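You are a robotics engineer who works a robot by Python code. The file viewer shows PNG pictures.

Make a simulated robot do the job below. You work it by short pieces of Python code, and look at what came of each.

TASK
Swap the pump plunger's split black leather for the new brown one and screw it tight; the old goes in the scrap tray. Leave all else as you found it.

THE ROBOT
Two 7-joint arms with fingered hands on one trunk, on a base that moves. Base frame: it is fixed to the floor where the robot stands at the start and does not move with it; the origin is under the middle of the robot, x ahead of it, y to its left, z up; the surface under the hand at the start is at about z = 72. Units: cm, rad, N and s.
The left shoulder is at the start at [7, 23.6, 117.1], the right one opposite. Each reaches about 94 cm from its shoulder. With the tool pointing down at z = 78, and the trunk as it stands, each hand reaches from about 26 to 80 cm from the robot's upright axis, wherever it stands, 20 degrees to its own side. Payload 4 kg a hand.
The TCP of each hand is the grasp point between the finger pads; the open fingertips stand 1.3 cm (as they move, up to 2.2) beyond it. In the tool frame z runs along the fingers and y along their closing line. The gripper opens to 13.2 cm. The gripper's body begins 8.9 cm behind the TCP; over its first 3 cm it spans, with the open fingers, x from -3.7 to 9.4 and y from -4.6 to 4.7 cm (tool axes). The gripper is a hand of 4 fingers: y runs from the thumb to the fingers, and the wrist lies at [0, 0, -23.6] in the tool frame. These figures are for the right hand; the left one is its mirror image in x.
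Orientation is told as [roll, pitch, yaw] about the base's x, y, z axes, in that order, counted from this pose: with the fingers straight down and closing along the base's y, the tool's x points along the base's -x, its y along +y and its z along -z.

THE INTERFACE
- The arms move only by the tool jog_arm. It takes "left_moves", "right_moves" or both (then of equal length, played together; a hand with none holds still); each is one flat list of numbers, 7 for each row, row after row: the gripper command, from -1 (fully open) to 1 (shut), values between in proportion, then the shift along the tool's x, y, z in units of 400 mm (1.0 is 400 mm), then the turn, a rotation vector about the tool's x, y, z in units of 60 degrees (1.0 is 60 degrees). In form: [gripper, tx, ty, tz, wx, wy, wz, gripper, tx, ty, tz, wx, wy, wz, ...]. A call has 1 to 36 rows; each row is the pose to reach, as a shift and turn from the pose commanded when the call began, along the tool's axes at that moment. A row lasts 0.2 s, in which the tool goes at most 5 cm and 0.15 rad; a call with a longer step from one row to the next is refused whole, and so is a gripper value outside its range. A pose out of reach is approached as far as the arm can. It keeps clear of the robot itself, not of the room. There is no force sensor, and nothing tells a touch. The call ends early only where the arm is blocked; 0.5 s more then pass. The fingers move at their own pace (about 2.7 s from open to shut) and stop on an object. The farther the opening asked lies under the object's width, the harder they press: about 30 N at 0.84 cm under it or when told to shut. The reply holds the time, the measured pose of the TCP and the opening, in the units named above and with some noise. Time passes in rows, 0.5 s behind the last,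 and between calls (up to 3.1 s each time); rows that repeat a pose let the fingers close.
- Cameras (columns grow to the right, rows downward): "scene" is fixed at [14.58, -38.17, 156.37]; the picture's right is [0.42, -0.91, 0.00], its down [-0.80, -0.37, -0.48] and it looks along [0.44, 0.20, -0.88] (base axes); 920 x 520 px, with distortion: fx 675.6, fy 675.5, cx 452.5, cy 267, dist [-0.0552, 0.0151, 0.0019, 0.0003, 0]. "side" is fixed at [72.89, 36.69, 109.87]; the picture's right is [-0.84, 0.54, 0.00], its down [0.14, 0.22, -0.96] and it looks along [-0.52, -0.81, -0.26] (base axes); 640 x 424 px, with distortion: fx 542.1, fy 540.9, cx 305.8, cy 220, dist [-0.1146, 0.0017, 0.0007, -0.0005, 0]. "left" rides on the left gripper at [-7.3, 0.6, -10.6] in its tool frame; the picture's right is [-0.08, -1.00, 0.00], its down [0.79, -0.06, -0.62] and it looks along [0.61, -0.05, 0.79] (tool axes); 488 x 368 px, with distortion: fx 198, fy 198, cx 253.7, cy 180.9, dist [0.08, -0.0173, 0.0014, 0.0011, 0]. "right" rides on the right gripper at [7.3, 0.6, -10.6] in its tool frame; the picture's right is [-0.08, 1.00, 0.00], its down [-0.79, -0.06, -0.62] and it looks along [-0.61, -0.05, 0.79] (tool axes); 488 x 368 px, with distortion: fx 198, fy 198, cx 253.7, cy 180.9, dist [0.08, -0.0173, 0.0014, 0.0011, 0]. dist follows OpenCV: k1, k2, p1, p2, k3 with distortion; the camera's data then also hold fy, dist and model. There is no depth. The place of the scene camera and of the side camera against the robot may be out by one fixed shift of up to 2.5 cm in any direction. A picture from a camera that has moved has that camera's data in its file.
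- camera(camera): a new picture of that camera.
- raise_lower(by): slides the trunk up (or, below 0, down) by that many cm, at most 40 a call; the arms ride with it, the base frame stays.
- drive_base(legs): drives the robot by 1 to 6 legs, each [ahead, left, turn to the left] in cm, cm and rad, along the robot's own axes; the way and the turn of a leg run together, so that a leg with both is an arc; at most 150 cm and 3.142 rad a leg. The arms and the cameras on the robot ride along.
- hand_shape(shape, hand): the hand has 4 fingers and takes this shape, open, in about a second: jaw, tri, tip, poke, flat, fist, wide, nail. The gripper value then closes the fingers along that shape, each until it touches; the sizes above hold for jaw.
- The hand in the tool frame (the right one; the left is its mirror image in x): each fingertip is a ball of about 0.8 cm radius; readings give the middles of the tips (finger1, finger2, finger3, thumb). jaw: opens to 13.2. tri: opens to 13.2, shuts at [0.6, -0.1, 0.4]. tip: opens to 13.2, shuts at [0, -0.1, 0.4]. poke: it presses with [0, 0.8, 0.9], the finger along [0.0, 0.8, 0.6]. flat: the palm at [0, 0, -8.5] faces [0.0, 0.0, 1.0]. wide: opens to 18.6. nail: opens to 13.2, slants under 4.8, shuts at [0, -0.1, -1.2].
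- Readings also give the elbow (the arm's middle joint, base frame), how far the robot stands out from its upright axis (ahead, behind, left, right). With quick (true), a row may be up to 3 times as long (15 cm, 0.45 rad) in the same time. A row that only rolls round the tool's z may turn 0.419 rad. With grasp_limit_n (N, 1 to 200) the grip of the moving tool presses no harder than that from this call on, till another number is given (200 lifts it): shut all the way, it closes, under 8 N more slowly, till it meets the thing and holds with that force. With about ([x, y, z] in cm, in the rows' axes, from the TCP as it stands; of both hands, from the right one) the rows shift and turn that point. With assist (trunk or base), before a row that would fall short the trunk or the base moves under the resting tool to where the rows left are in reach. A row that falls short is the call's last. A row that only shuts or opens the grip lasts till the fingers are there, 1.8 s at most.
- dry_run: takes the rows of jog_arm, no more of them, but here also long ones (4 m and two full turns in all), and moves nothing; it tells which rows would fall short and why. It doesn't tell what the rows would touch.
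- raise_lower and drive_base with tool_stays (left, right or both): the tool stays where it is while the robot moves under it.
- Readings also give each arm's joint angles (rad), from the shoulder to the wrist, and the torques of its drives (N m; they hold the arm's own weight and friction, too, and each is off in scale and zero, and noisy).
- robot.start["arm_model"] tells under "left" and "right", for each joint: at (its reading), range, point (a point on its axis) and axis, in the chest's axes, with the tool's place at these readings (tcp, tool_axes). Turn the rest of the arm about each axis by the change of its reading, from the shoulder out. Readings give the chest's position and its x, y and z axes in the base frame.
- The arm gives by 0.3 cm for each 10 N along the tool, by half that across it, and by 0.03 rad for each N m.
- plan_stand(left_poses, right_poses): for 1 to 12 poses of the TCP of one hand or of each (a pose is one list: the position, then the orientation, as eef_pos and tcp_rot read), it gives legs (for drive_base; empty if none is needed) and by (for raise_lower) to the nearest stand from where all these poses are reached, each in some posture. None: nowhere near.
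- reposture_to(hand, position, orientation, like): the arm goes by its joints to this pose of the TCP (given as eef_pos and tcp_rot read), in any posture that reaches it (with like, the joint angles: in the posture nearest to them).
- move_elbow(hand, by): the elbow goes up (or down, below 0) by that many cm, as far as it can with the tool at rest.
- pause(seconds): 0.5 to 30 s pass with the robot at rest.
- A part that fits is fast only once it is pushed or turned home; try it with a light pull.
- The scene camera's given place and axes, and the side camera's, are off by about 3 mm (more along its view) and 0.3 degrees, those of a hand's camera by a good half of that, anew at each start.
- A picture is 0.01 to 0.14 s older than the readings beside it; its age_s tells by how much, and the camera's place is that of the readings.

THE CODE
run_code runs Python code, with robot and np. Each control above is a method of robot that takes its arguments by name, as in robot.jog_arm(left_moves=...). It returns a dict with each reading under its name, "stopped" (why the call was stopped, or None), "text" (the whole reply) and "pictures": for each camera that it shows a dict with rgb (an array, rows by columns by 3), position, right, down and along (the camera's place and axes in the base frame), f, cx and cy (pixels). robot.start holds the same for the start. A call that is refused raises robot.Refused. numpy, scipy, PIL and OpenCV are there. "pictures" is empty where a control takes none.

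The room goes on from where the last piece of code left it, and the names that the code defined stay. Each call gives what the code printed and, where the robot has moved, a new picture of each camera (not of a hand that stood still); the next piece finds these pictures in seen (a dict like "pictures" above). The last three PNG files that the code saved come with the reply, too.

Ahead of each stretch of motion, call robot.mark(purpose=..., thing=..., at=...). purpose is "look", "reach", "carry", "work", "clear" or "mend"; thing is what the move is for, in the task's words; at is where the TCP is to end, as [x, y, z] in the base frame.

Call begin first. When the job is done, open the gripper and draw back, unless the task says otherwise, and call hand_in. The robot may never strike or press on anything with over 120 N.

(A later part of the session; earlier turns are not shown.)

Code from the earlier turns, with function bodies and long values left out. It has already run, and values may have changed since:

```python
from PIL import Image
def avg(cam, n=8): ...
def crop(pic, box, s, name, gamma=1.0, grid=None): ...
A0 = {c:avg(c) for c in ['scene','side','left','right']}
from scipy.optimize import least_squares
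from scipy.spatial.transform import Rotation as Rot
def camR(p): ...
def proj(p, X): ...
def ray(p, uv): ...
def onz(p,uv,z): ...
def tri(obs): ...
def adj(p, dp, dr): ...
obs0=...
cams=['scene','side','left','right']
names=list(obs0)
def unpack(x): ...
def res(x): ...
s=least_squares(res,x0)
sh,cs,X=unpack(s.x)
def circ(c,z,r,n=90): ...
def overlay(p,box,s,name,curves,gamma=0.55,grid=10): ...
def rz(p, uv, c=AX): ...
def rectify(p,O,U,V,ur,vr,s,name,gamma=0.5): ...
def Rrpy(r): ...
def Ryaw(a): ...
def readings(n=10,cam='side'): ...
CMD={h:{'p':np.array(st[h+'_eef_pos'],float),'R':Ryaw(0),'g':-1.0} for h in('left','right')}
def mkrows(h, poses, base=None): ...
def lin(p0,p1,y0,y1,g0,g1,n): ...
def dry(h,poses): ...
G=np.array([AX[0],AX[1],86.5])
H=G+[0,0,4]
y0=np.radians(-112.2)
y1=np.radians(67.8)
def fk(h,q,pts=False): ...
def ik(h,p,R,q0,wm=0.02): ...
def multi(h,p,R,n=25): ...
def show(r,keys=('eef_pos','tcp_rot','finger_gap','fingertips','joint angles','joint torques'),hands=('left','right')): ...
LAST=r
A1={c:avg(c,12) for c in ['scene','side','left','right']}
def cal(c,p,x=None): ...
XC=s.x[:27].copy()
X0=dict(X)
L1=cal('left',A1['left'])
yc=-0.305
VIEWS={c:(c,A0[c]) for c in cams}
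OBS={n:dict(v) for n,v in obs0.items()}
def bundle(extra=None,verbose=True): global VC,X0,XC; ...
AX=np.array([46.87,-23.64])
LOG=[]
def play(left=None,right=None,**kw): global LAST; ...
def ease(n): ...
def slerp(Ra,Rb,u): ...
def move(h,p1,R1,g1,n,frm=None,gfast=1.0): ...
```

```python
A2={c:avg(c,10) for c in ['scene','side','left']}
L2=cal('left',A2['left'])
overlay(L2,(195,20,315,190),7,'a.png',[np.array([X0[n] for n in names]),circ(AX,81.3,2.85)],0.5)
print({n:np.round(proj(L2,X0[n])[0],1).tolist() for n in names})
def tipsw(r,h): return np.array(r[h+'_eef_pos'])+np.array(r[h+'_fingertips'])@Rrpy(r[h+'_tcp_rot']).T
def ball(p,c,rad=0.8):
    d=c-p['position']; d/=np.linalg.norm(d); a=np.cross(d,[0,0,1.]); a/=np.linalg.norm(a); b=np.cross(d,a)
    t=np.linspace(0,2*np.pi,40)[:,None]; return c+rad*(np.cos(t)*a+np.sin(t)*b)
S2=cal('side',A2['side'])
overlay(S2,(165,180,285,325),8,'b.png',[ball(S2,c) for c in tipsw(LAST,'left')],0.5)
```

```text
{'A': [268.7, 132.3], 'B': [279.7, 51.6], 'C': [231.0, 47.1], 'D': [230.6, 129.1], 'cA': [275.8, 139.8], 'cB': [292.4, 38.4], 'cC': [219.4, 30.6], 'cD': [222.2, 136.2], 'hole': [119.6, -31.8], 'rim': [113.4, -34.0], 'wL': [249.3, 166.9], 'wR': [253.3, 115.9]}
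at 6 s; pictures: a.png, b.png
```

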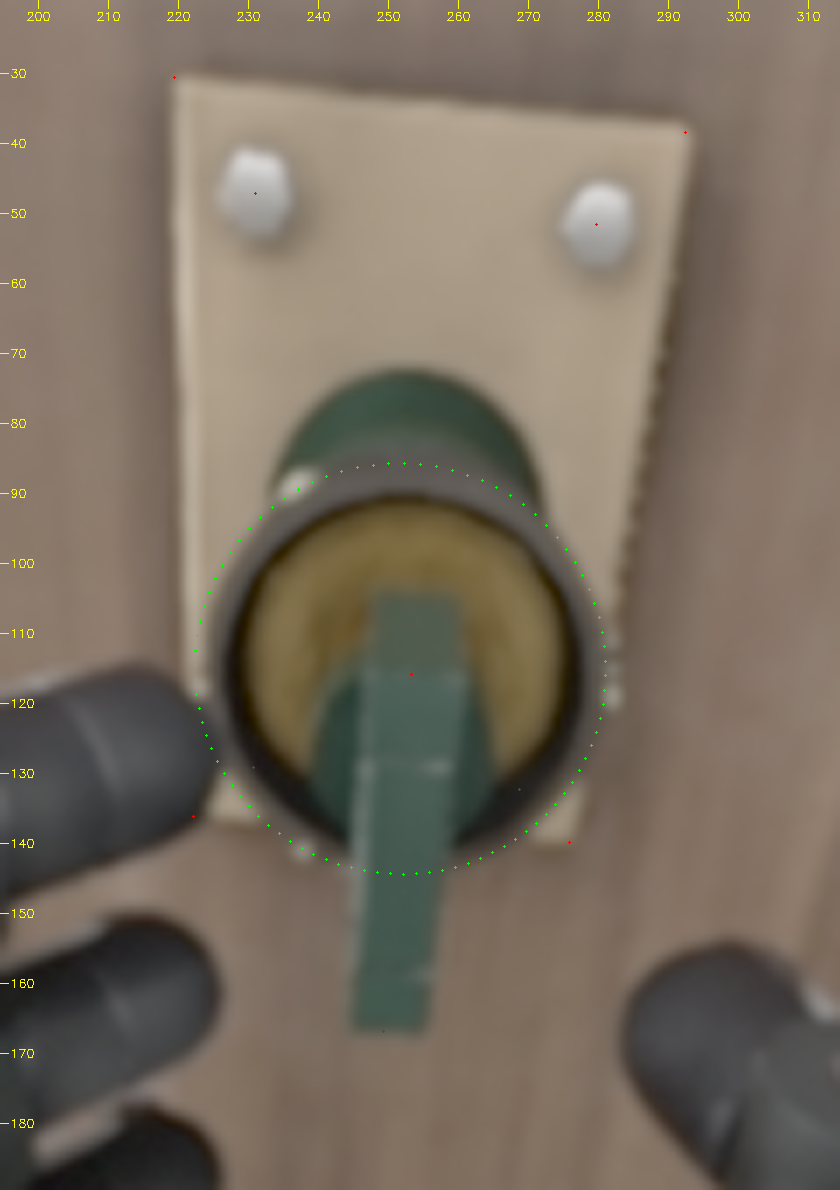

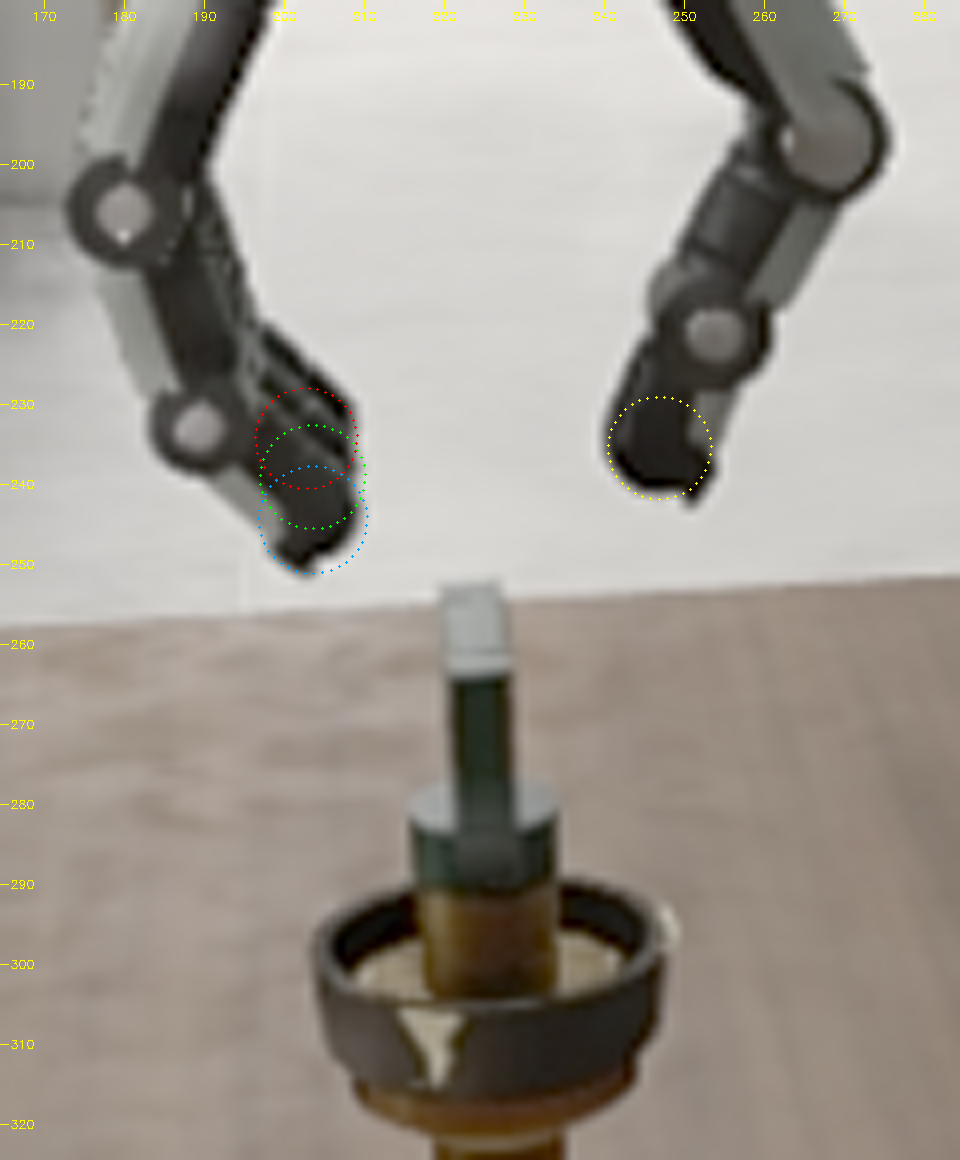

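```python
VIEWS['L2']=('left',A2['left'])
for n,uv in {'B':(280.2,51.5),'C':(231.2,47.2),'cB':(293.2,37.3),'cC':(219.3,30.2),'wR':(254.0,115.9),'wL':(249.9,167.0),'cA':(276.0,140.0)}.items(): OBS[n]['L2']=uv
bundle(verbose=False)
d=X0['wL']-X0['wR']; print(np.degrees(np.arctan2(d[1],d[0])))
CMD['left']['p']=CMD['left']['p']+np.array([-0.13,0.13,0.06])   # what the readings say the held pose really is
G=np.array([AX[0],AX[1],86.58])
ps=move('left',G,Ryaw(y0),0.55,4)
ps+=[(1.0,G,Ryaw(y0))]*2
r=play(left=ps)
A3={c:avg(c,6) for c in ['scene','side','left']}
S3=cal('side',A3['side'])
overlay(S3,(175,215,275,325),8,'b.png',[ball(S3,c) for c in tipsw(LAST,'left')],0.5)
crop(A3['left'],(185,90,325,230),6,'a.png',0.5,10)
```

```text
centre [ 46.839 -23.665  73.844] [ 46.866 -23.643  73.44 ] [ 46.837 -23.6    86.62 ]
67.74050374544933
left t 8.8 pos [ 47.01 -23.78  86.73] err [ 0.14 -0.14  0.15] roterr [-0.002 -0.006  0.002] gap 0.82
   q [2.098, 0.058, -2.152, 1.881, -0.902, 0.34, -3.009] tau [19.62, 1.86, 7.6, -2.43, -0.07, 0.9, 0.02]
   tips [[-2.32, 0.86, 0.52], [-0.03, 0.92, 0.54], [2.29, 0.95, 0.45], [0.03, -1.16, 0.18]]
at 9 s; pictures: scene, left, side, b.png, a.png
```

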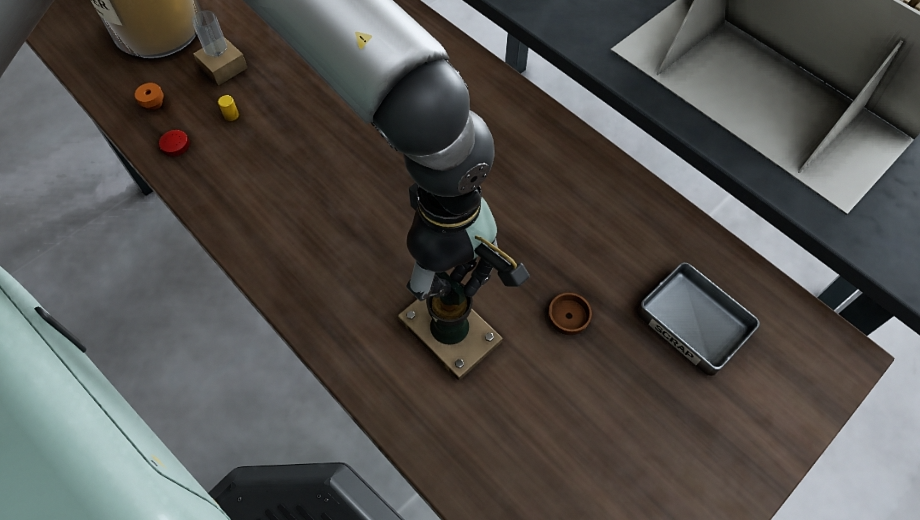

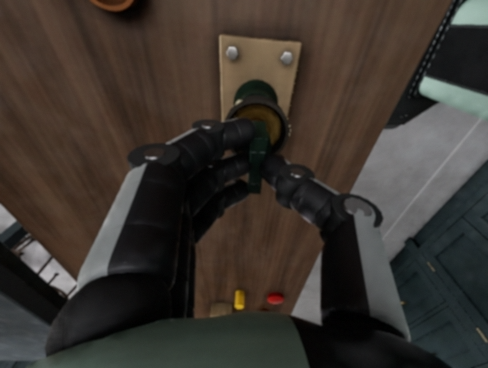

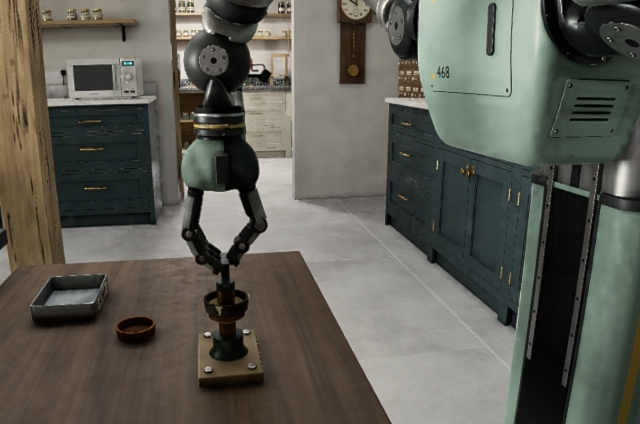

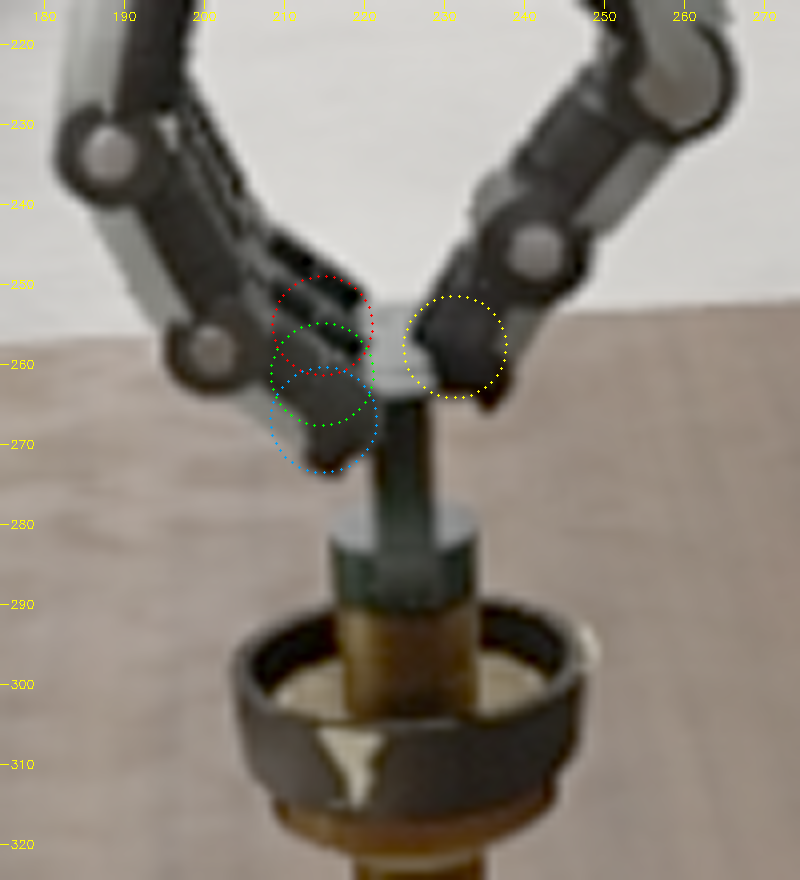

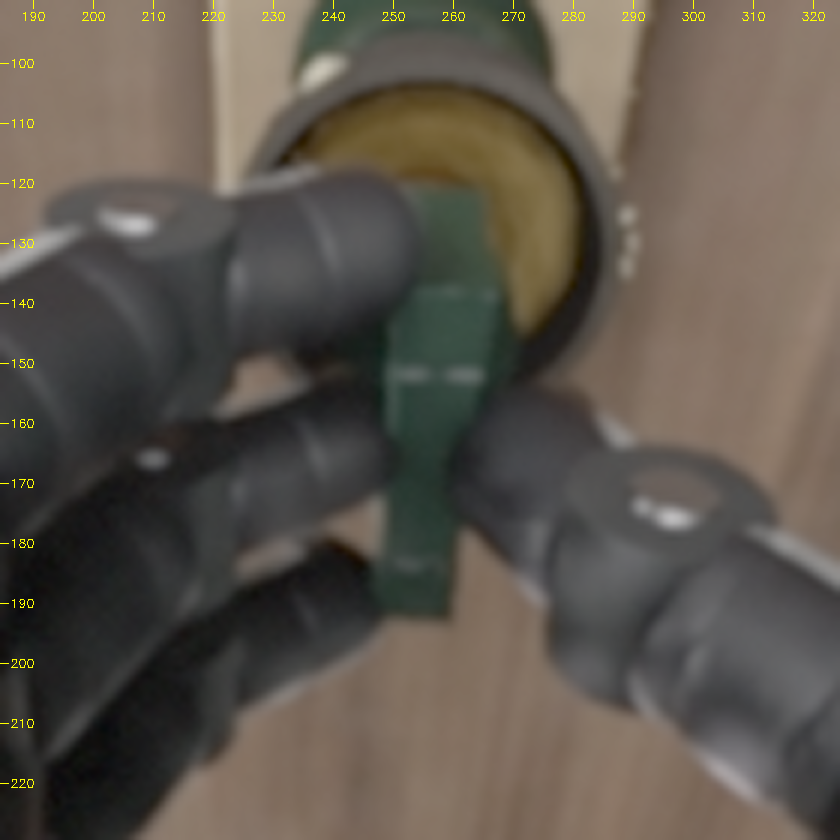

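```python
CMD['left']['p']=G+np.array([0.06,-0.06,0.0]); CMD['left']['yaw']=y0
def tcp_on_axis(yaw,z,off=0.12):
    return np.array([AX[0],AX[1],z])+off*Ryaw(yaw)[:,1]
def spin(ya,yb,za,zb,g=1.0,vmax=0.38,v0=0.1,acc=0.1,off=0.12):
    tot=abs(yb-ya); n=2
    while True:
        v=np.minimum(vmax,np.minimum(v0+acc*np.arange(n),0.15+0.12*np.arange(n)[::-1]))
        if v.sum()>=tot: break
        n+=1
    u=np.cumsum(v)/v.sum()
    return [(g,tcp_on_axis(ya+(yb-ya)*k,za+(zb-za)*k,off),Ryaw(ya+(yb-ya)*k)) for k in u]
robot.mark(purpose='work',thing='wing nut on the pump plunger (unscrew)',at=[AX[0],AX[1],86.8])
YAW=y0+np.pi
r=play(left=spin(y0,YAW,86.62,86.75,v0=0.08,acc=0.06))
def look(tag='left'):
    global A3,S3
    A3={c:avg(c,6) for c in ['scene','side',tag]}
    S3=cal('side',A3['side'])
    a=overlay(S3,(180,225,270,335),8,None,[ball(S3,c) for c in tipsw(LAST,tag)],0.5)
    b=crop(A3[tag],(190,80,330,227),6,None,0.5,10)[:880]
    Image.fromarray(np.hstack([a,b])).save('a.png')
look()
```

```text
left t 11.6 pos [ 46.81 -23.44  86.77] err [0.051 0.155 0.02 ] roterr [ 0.005 -0.002  0.002] gap 0.79
   q [1.904, 0.15, -1.916, 1.847, -1.203, 0.236, 0.033] tau [19.62, -0.81, 11.0, -0.91, 1.11, 1.53, 0.0]
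   tips [[-2.32, 0.86, 0.52], [-0.09, 0.86, 0.43], [2.4, 0.93, 0.51], [0.03, -1.16, 0.18]]
at 12 s; pictures: scene, left, side, a.png
```

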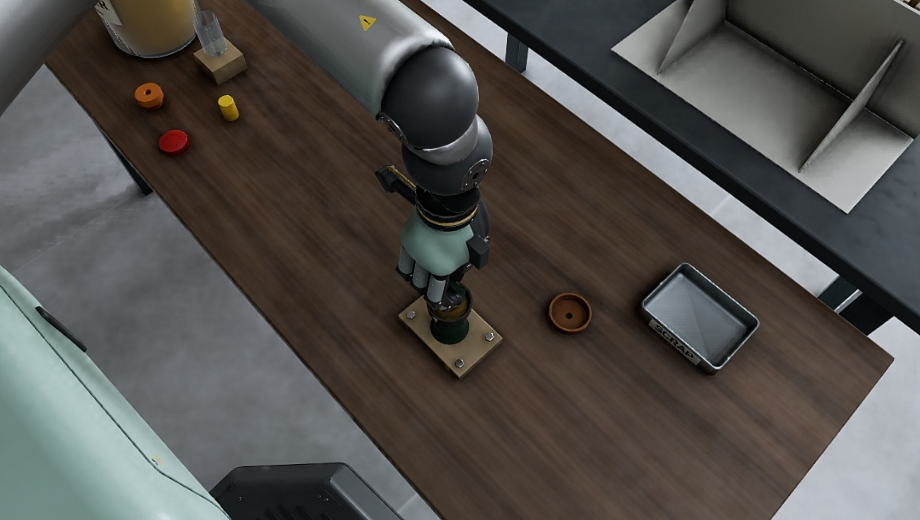

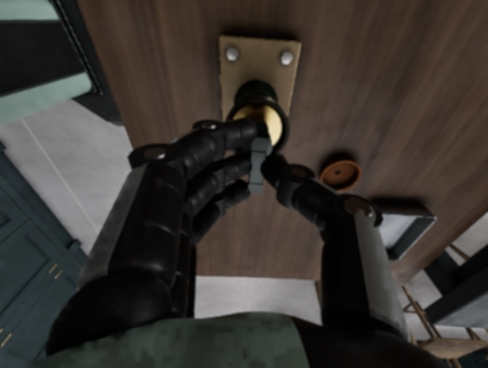

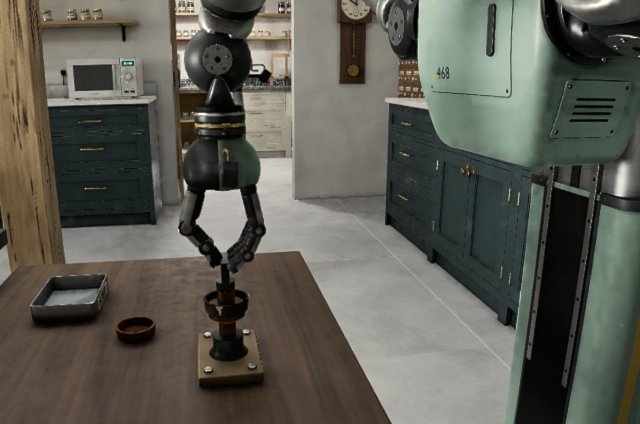

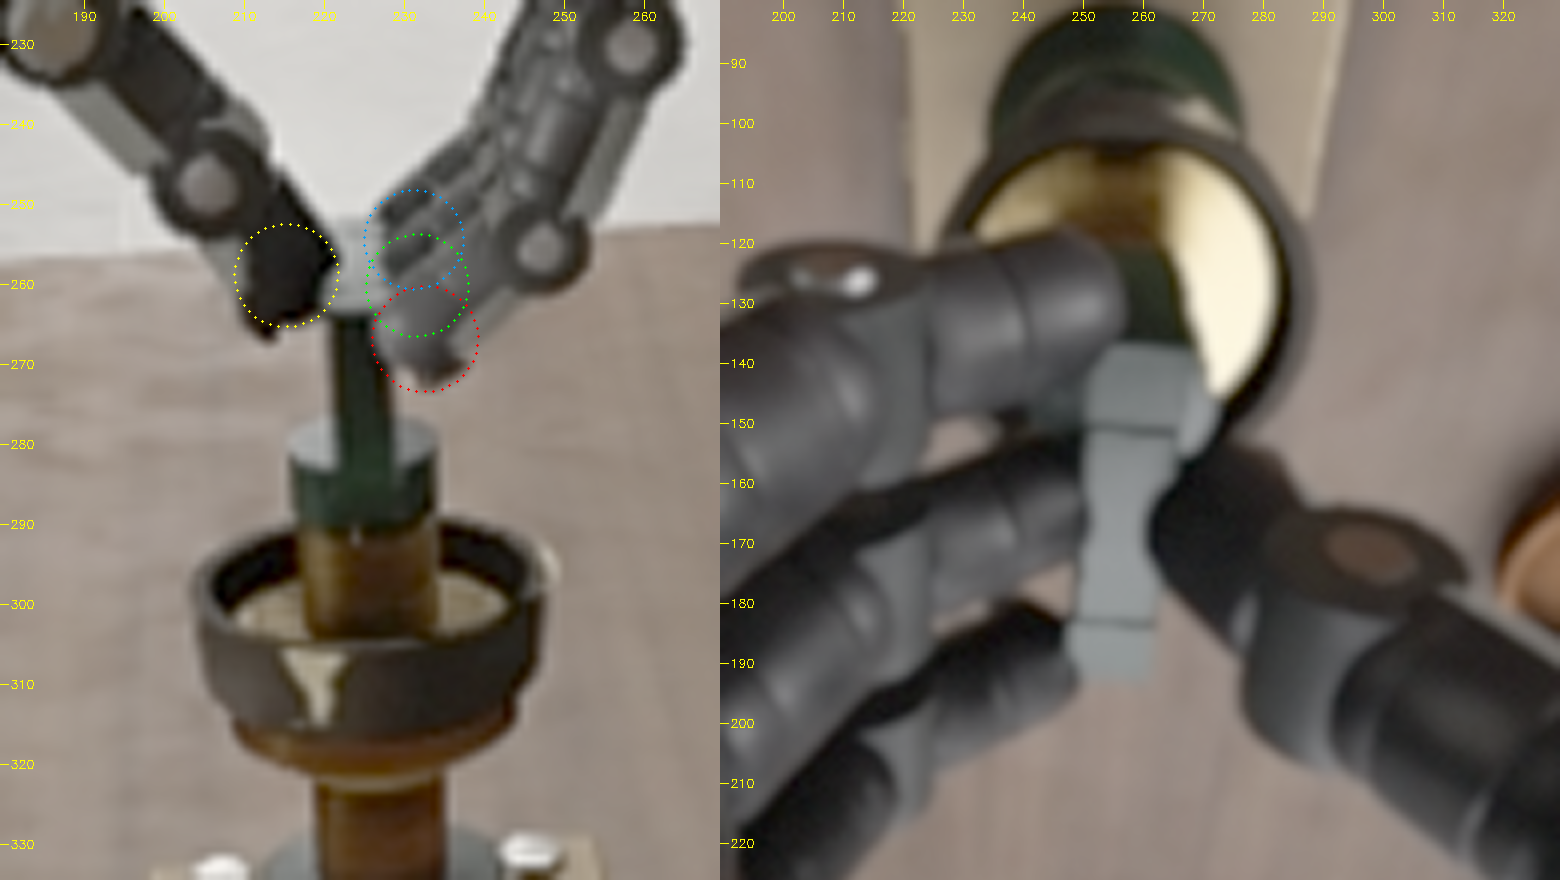

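```python
def wrist_force(r,h):
    q=np.array(r[h+'_joint angles']); T,RT,Pp,Z=fk(h,q,True); C=np.array(r['chest axes']).T
    J=np.array([C@np.cross(Z[i],T-Pp[i]) for i in range(7)])/100
    tau=np.array(r[h+'_joint torques'])
    F=np.linalg.solve(J[4:6,:2],-tau[4:6]); return F,J
for r in LOG[-3:]: print(wrist_force(r,'left')[0], r['left_eef_pos'])
def prof(p,x0,x1,y0_,y1_): return p['rgb'][y0_:y1_,x0:x1].mean(1)
for nm,p in(('before',A2['side']),('now',A3['side'])):
    print(nm); print(np.round(prof(p,217,220,276,300).mean(1)).astype(int).tolist()); print(np.round(prof(p,230,233,276,300).mean(1)).astype(int).tolist())
    q=prof(p,219,232,284,298); print(np.round(q[:,0]-q[:,1],1).tolist())
Image.fromarray(np.hstack([crop(p,(195,245,255,325),11,None,0.5,10) for p in(A2['side'],A3['side'])])).save('a.png')
```

```text
[-0.293  0.169] [46.71, -23.48, 89.68]
[ 3.189 -2.093] [47.01, -23.78, 86.73]
[7.376 0.662] [46.81, -23.44, 86.77]
before
[90, 88, 98, 105, 106, 107, 98, 54, 18, 14, 15, 16, 18, 19, 15, 19, 28, 28, 28, 24, 20, 21, 29, 27]
[93, 90, 87, 85, 86, 85, 61, 21, 4, 5, 5, 5, 5, 4, 4, 9, 11, 10, 9, 9, 8, 7, 7, 8]
[-2.2, -1.9, -1.8, -1.9, -1.8, -1.3, 0.2, 2.8, 6.4, 9.3, 10.7, 10.8, 10.4, 10.0]
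now
[90, 92, 108, 110, 109, 109, 81, 31, 12, 13, 14, 16, 16, 18, 16, 17, 23, 23, 23, 21, 21, 21, 25, 24]
[90, 68, 59, 62, 61, 58, 35, 10, 5, 5, 5, 5, 4, 4, 4, 8, 13, 12, 10, 9, 8, 7, 7, 8]
[-4.1, -3.9, -3.5, -3.0, -2.4, -1.6, -0.0, 3.1, 6.8, 9.4, 10.4, 10.5, 10.2, 9.6]
at 12 s; pictures: a.png
```

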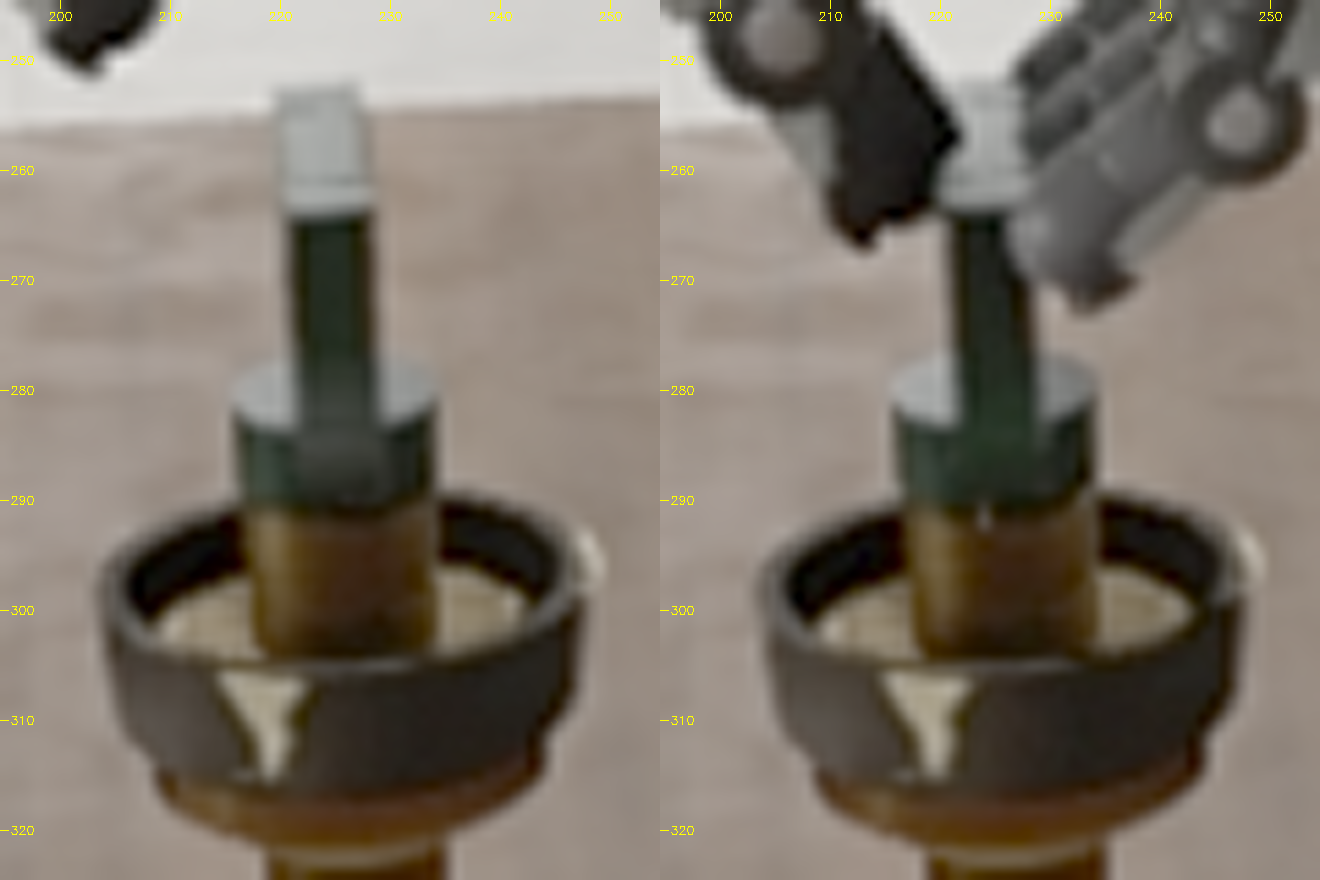

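```python
AXV=AX.copy()      # axis as the cameras see it
AX=np.array([46.93,-23.63])
def collar(p):
    # sub-pixel row of the collar's upper front edge in the side picture
    a=p['rgb'][:,217:220].mean((1,2)); seg=a[262:290]; d=-np.diff(seg); k=int(np.argmax(d)); w=np.clip(d[k-1:k+2],0,None)
    return 262+k+0.5+float((w*np.arange(-1,2)).sum()/w.sum())
print(collar(A2['side']),collar(A3['side']))
Y1=np.radians(239); Y0=Y1-2*np.pi
r=play(left=spin(YAW,Y1,86.8,87.0,v0=0.15,acc=0.12)); YAW=Y1
print(wrist_force(r,'left')[0]); look()
```

```text
282.81795448862215 282.41282642089095
left t 14.0 pos [ 46.94 -23.78  86.85] err [-0.093 -0.088 -0.15 ] roterr [-0.005  0.002  0.007] gap 0.73
   q [1.876, 0.159, -1.887, 1.84, -1.23, 0.216, 3.012] tau [24.61, 1.61, 10.63, -2.61, -0.88, 0.27, 0.08]
   tips [[-2.32, 0.86, 0.52], [0.01, 1.01, 0.49], [2.4, 0.93, 0.51], [0.03, -1.16, 0.18]]
[-0.074 -3.064]
at 14 s; pictures: scene, left, side, a.png
```

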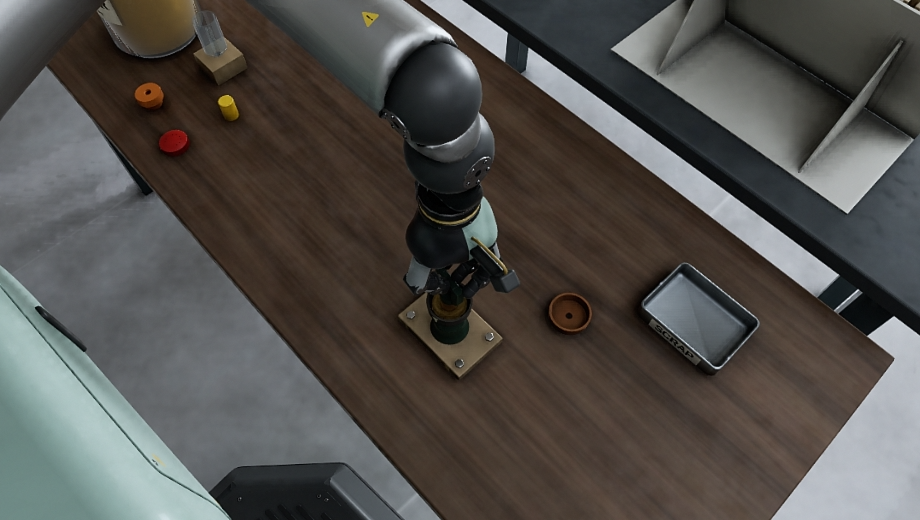

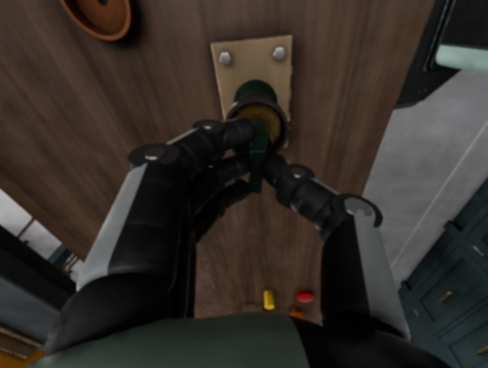

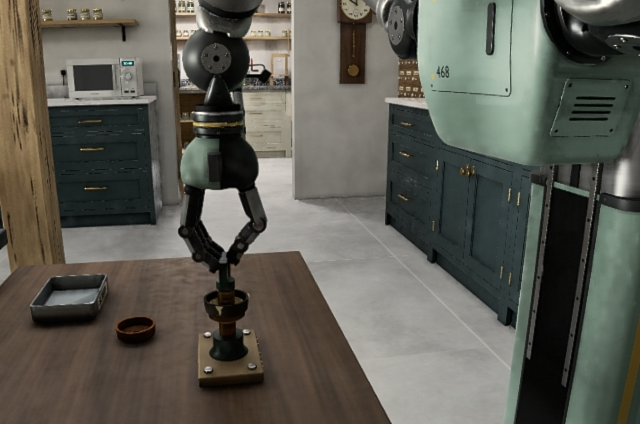

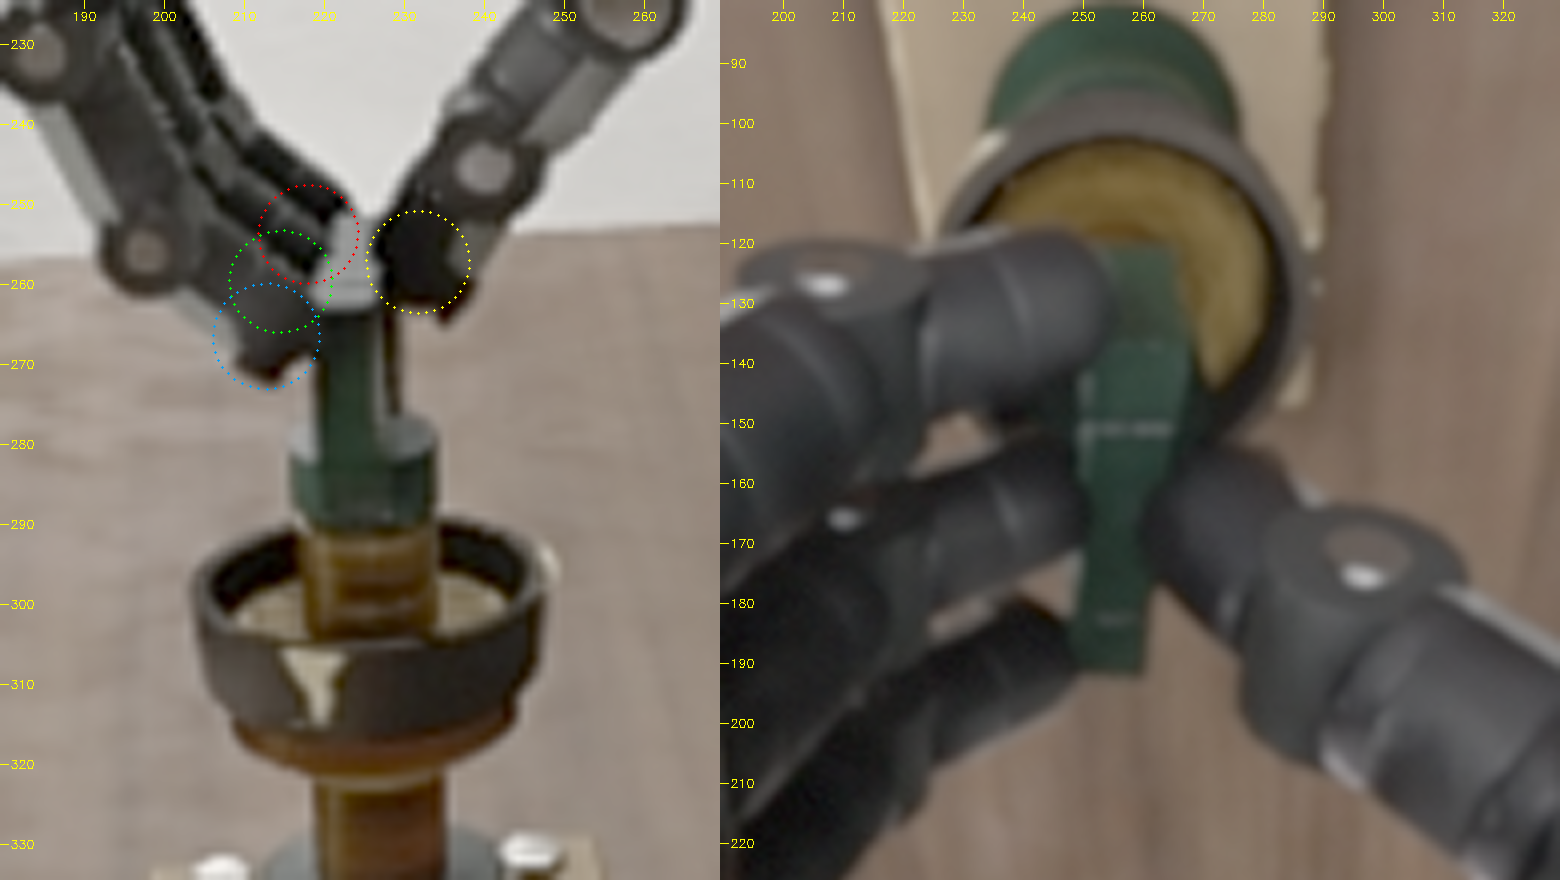

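```python
print(collar(A3['side']))
def rewind(ya,yb,z,gopen=0.17):
    c=CMD['left']
    ps=[(gopen,c['p'],c['R'])]
    sp=spin(ya,yb,z,z,g=gopen,v0=0.2,acc=0.12,vmax=0.40)
    sp[-1]=(0.5,)+sp[-1][1:]
    return ps+sp+[(1.0,)+sp[-1][1:]]*2
robot.mark(purpose='work',thing='wing nut on the pump plunger (unscrew)',at=[AX[0],AX[1],86.9])
r=play(left=rewind(Y1,Y0,86.52)); print(wrist_force(r,'left')[0])
zg=r['left_eef_pos'][2]
if not r['stopped'] and 0.55<r['left_finger_gap']<1.2:
    r=play(left=spin(Y0,Y1,86.65,zg+0.13+0.2,v0=0.15,acc=0.12)); YAW=Y1
    print(wrist_force(r,'left')[0])
look(); print(collar(A3['side']))
```

```text
281.8535930154466
Traceback (most recent call last):
  File "code21", line 10, in <module>
    r=play(left=rewind(Y1,Y0,86.52)); print(wrist_force(r,'left')[0])
  File "code15", line 11, in play
    r=robot.jog_arm(**args,**kw); LAST=r
Refused: row 2 steps farther than a row can; nothing moved
at 14 s; pictures: scene, side
```

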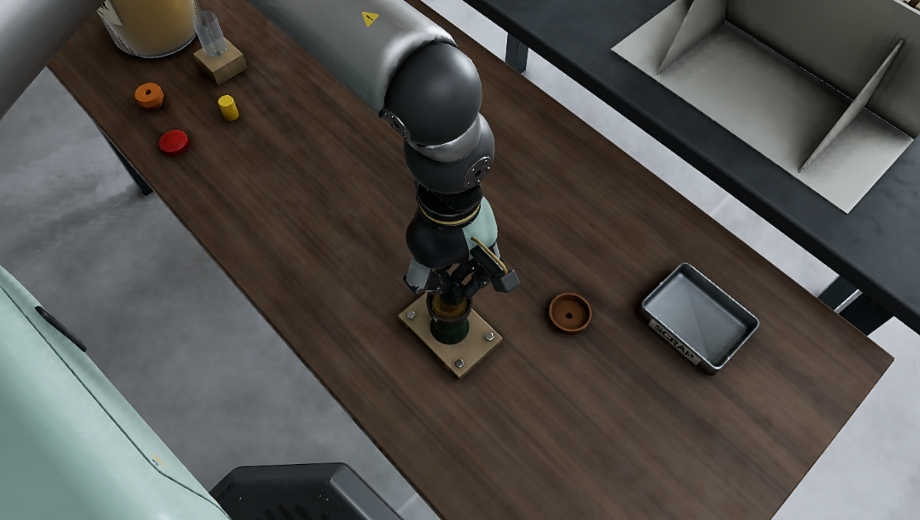

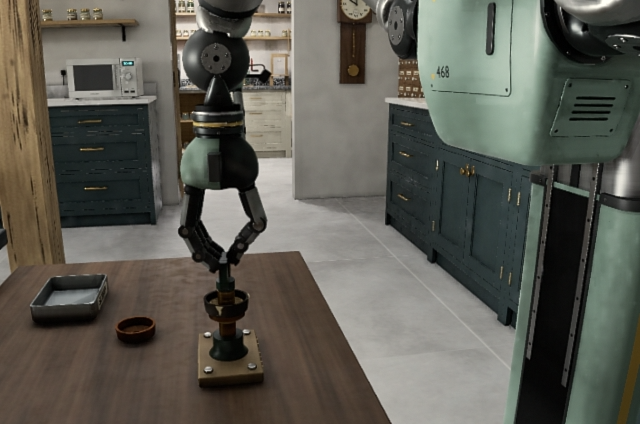

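```python
def rewind(ya,yb,z,gopen=0.17):
    c=CMD['left']
    ps=[(gopen,c['p'],c['R'])]
    sp=spin(ya,yb,c['p'][2],z,g=gopen,v0=0.2,acc=0.12,vmax=0.40)
    sp[-1]=(0.5,)+sp[-1][1:]
    return ps+sp+[(1.0,)+sp[-1][1:]]*2
r=play(left=rewind(Y1,Y0,86.52)); print(wrist_force(r,'left')[0])
zg=r['left_eef_pos'][2]
if not r['stopped'] and 0.55<r['left_finger_gap']<1.2:
    r=play(left=spin(Y0,Y1,86.54,zg+0.13+0.2,v0=0.15,acc=0.12)); YAW=Y1
    print(wrist_force(r,'left')[0])
look(); print(collar(A3['side']))
```

```text
left t 21.7 pos [ 46.84 -23.76  86.61] err [-0.193 -0.068  0.09 ] roterr [-0.002  0.002  0.007] gap 0.62
   q [2.309, -0.11, -2.421, 1.915, -0.497, 0.436, -3.004] tau [18.79, 4.43, 3.47, -5.92, 0.17, 0.02, -0.09]
   tips [[-2.31, 1.14, 0.53], [0.01, 1.01, 0.49], [2.27, 1.03, 0.52], [0.04, -1.08, 0.34]]
[0.428 0.401]
left t 25.9 pos [ 46.97 -23.64  86.75] err [-0.063  0.052 -0.19 ] roterr [0.002 0.002 0.004] gap 0.63
   q [1.854, 0.166, -1.857, 1.831, -1.269, 0.206, 2.995] tau [22.15, 1.3, 10.92, -4.38, -0.26, 0.14, 0.0]
   tips [[-2.36, 1.03, 0.44], [0.01, 1.01, 0.49], [2.27, 1.03, 0.52], [0.04, -1.08, 0.34]]
[ 0.227 -1.002]
280.92427385892114
at 26 s; pictures: scene, side, a.png
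```

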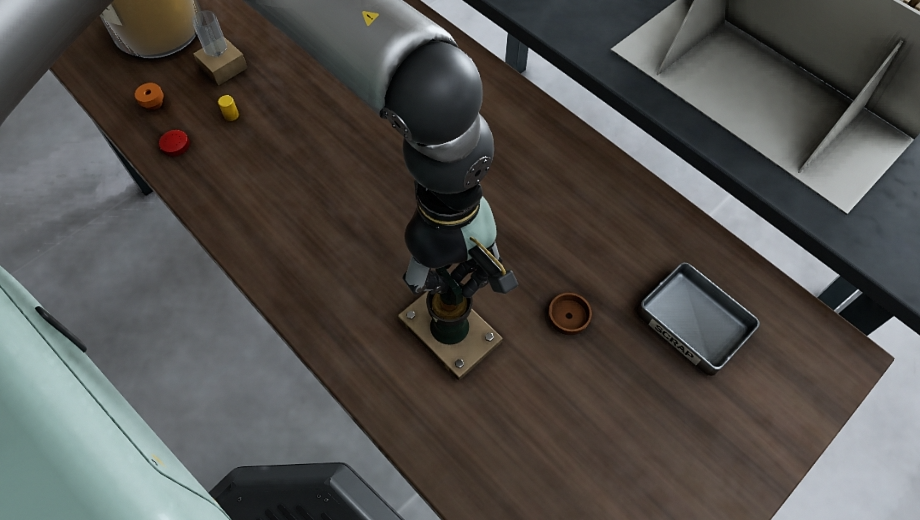

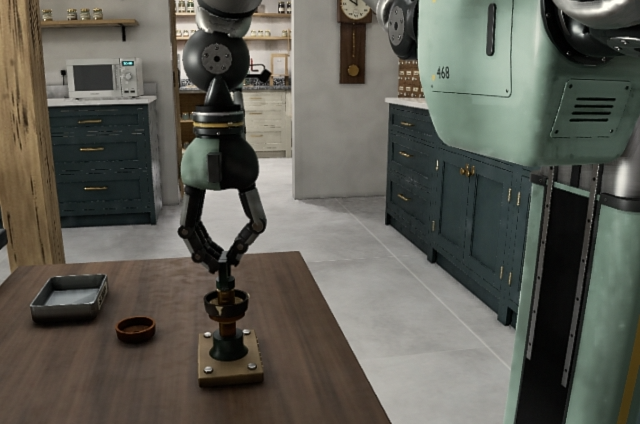

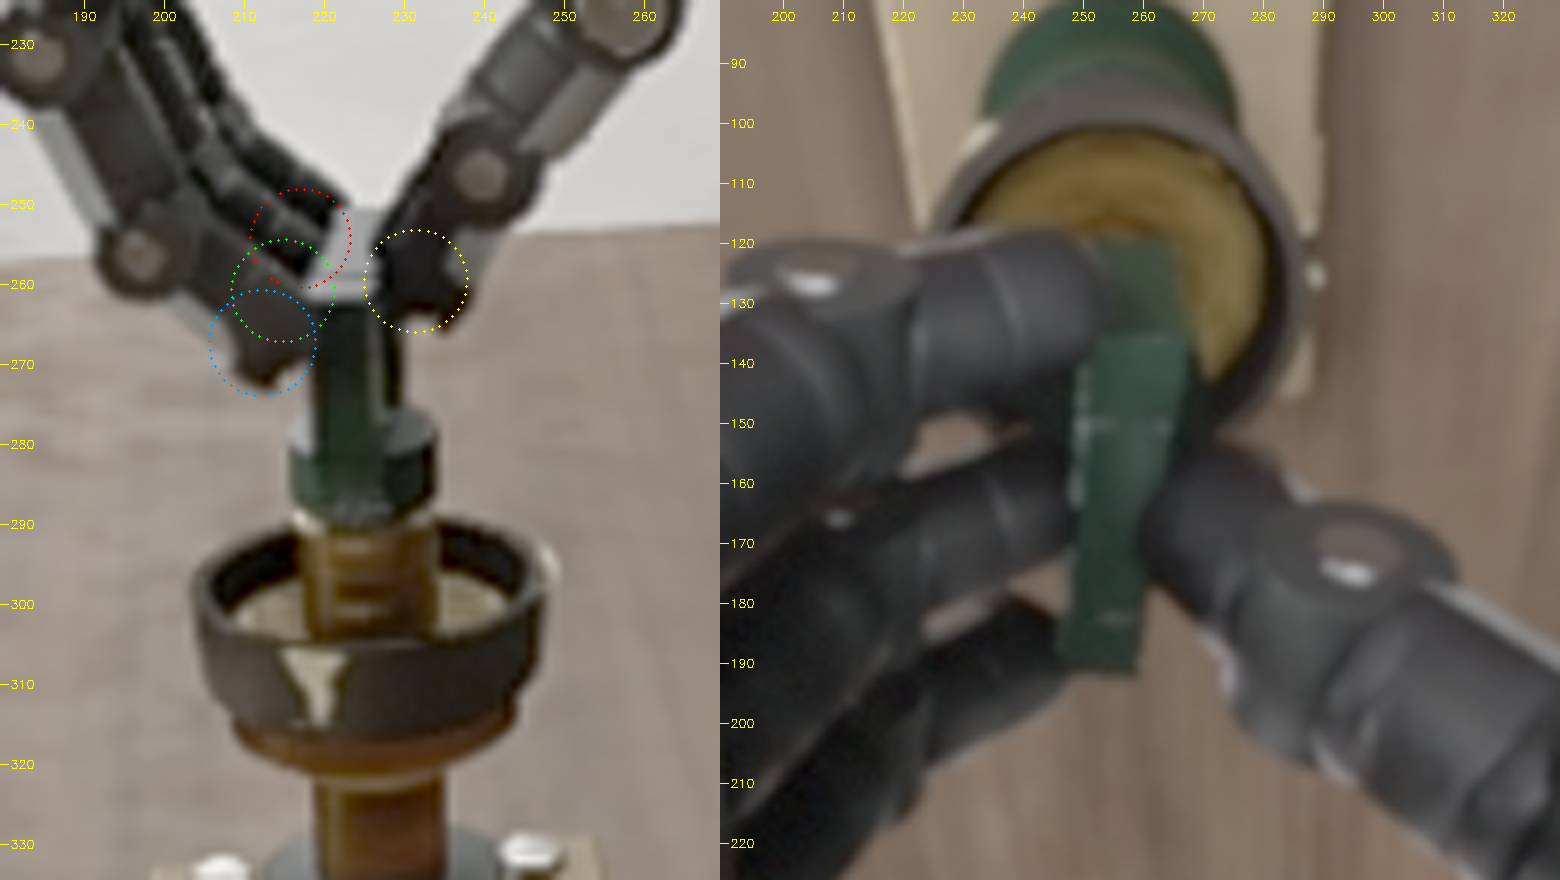

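```python
TURNS=351/360+1; C_prev=collar(A3['side'])
def unscrew_stroke():
    global TURNS,C_prev,YAW
    zc=86.44+0.125*TURNS
    r=play(left=rewind(Y1,Y0,zc)); zg=r['left_eef_pos'][2]
    assert not r['stopped'] and 0.5<r['left_finger_gap']<1.2
    r=play(left=spin(Y0,Y1,zc+0.02,zg+0.125+0.3,v0=0.15,acc=0.12)); YAW=Y1; TURNS+=1
    print(wrist_force(r,'left')[0]); look(); c=collar(A3['side']); rise=(C_prev-c)*0.135; C_prev=c
    print('turns',TURNS,'rise',rise,'tcp rise',r['left_eef_pos'][2]-zg)
    return rise
unscrew_stroke()
```

```text
left t 33.8 pos [ 46.85 -23.75  86.83] err [-0.183 -0.058  0.143] roterr [0.001 0.    0.004] gap 0.71
   q [2.304, -0.103, -2.41, 1.911, -0.515, 0.438, -3.012] tau [18.0, 4.32, 3.9, -5.08, 0.13, 0.32, -0.03]
   tips [[-2.24, 0.9, 0.47], [0.01, 1.01, 0.49], [2.27, 1.03, 0.52], [-0.1, -1.23, 0.22]]
left t 38.0 pos [ 46.89 -23.75  87.11] err [-0.143 -0.058 -0.145] roterr [-0.002 -0.002  0.001] gap 0.65
   q [1.873, 0.161, -1.88, 1.841, -1.241, 0.211, 3.007] tau [22.83, 0.84, 12.23, -2.81, -0.72, 1.19, -0.06]
   tips [[-2.24, 0.9, 0.47], [0.01, 1.01, 0.49], [2.27, 1.03, 0.52], [-0.1, -1.23, 0.22]]
[ 3.711 -4.121]
turns 2.975 rise 0.11574282831399274 tcp rise 0.28000000000000114
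at 38 s; pictures: scene, side, a.png
```

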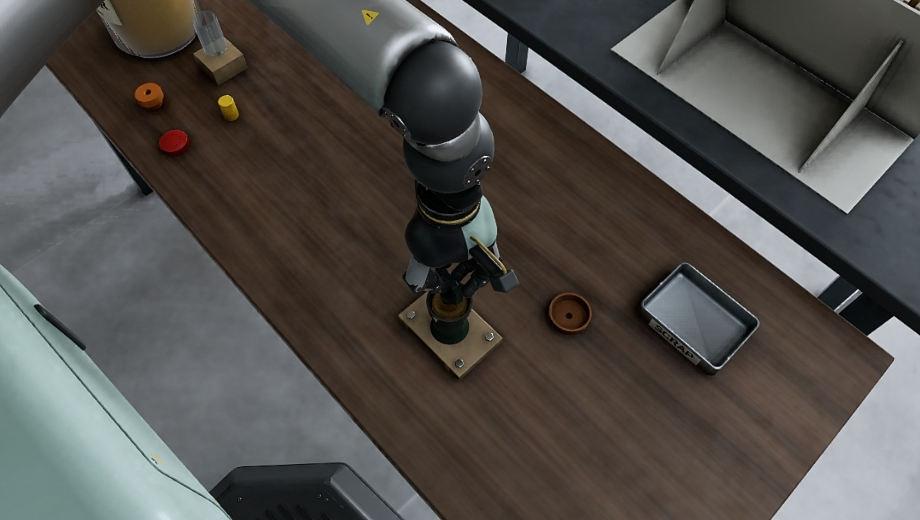

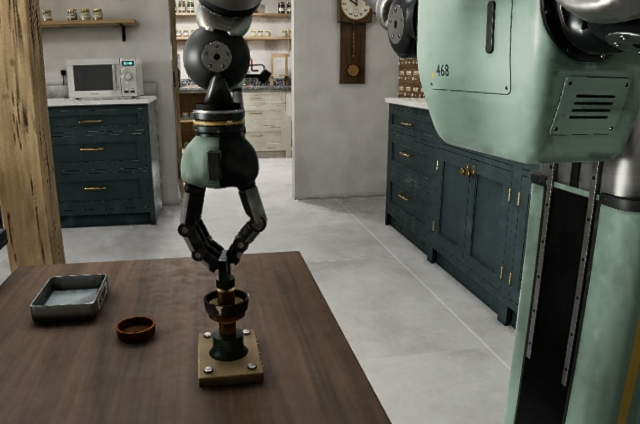

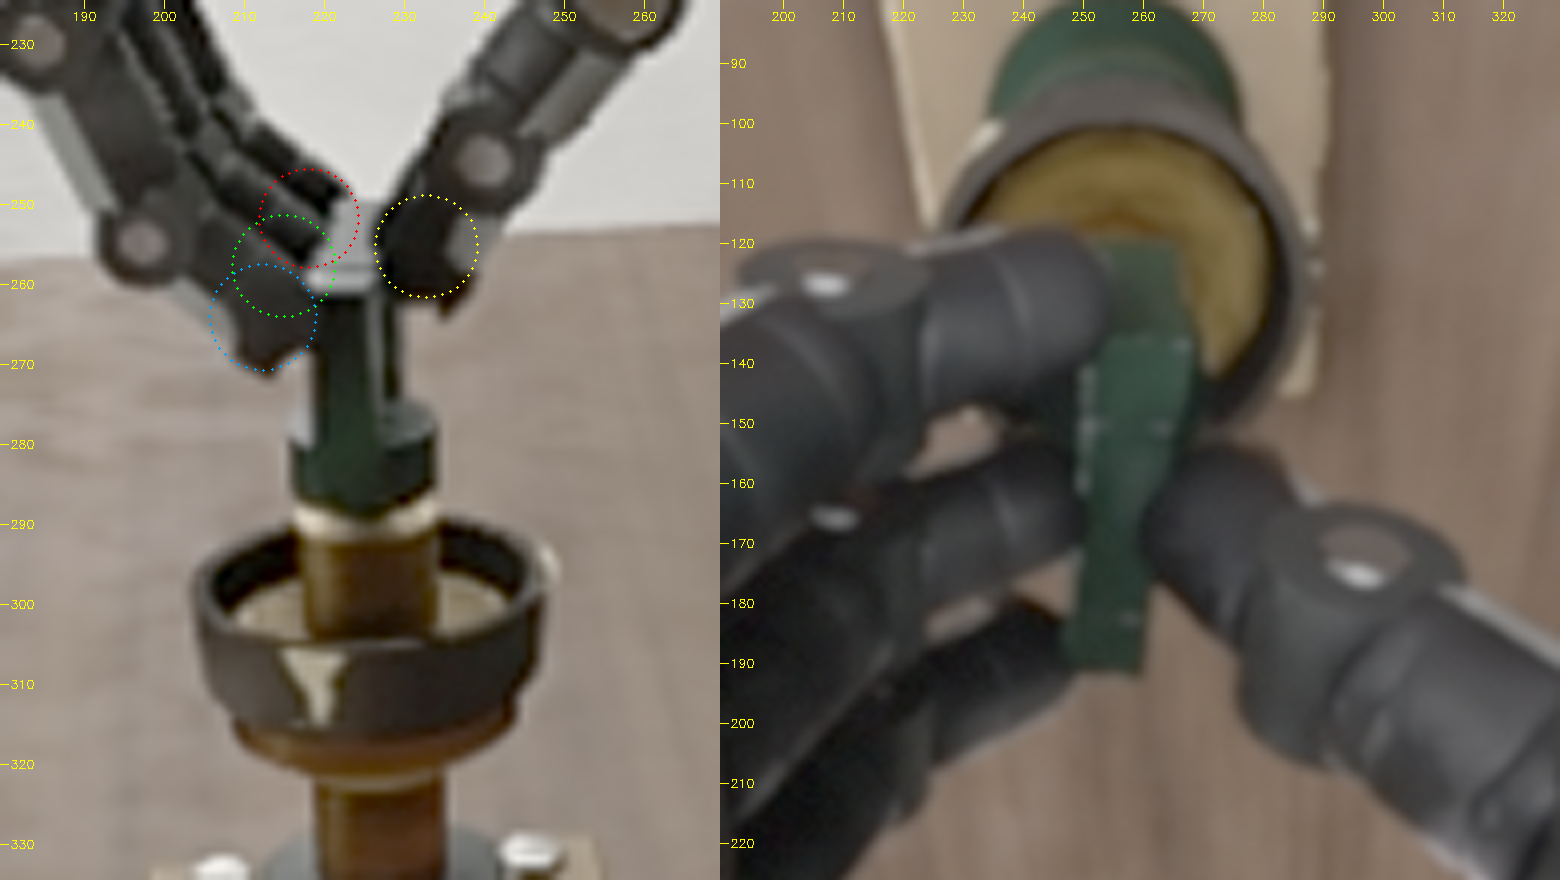

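```python
def unscrew_stroke():
    global TURNS,C_prev,YAW
    zc=86.30+0.125*TURNS
    r=play(left=rewind(Y1,Y0,zc)); zg=r['left_eef_pos'][2]
    assert not r['stopped'] and 0.4<r['left_finger_gap']<1.2
    r=play(left=spin(Y0,Y1,zc+0.02,zg+0.125+0.3,v0=0.15,acc=0.12)); YAW=Y1; TURNS+=1
    print(wrist_force(r,'left')[0]); look(); c=collar(A3['side']); rise=(C_prev-c)*0.135; C_prev=c
    print('turns',TURNS,'rise',rise,'tcp rise',r['left_eef_pos'][2]-zg)
    return rise
unscrew_stroke()
```

```text
left t 45.7 pos [ 46.87 -23.67  86.7 ] err [-0.163  0.022  0.028] roterr [-0.007  0.001 -0.   ] gap 0.5
   q [2.311, -0.101, -2.414, 1.918, -0.504, 0.435, -3.012] tau [17.48, 3.62, 4.42, -5.31, 0.19, 0.41, -0.08]
   tips [[-2.32, 0.99, 0.45], [0.01, 1.01, 0.49], [2.32, 1.02, 0.62], [-0.1, -1.08, 0.25]]
left t 50.0 pos [ 46.93 -23.75  86.98] err [-0.103 -0.058 -0.145] roterr [-0.001  0.001  0.005] gap 0.49
   q [1.878, 0.162, -1.883, 1.84, -1.236, 0.22, 3.011] tau [22.49, 0.36, 11.01, -2.06, -0.56, 1.08, 0.04]
   tips [[-2.38, 0.84, 0.6], [0.01, 1.01, 0.49], [2.32, 1.02, 0.62], [-0.01, -1.13, 0.33]]
[ 3.491 -3.459]
turns 3.975 rise 0.12267945190345957 tcp rise 0.28000000000000114
at 50 s; pictures: scene, side, a.png
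```

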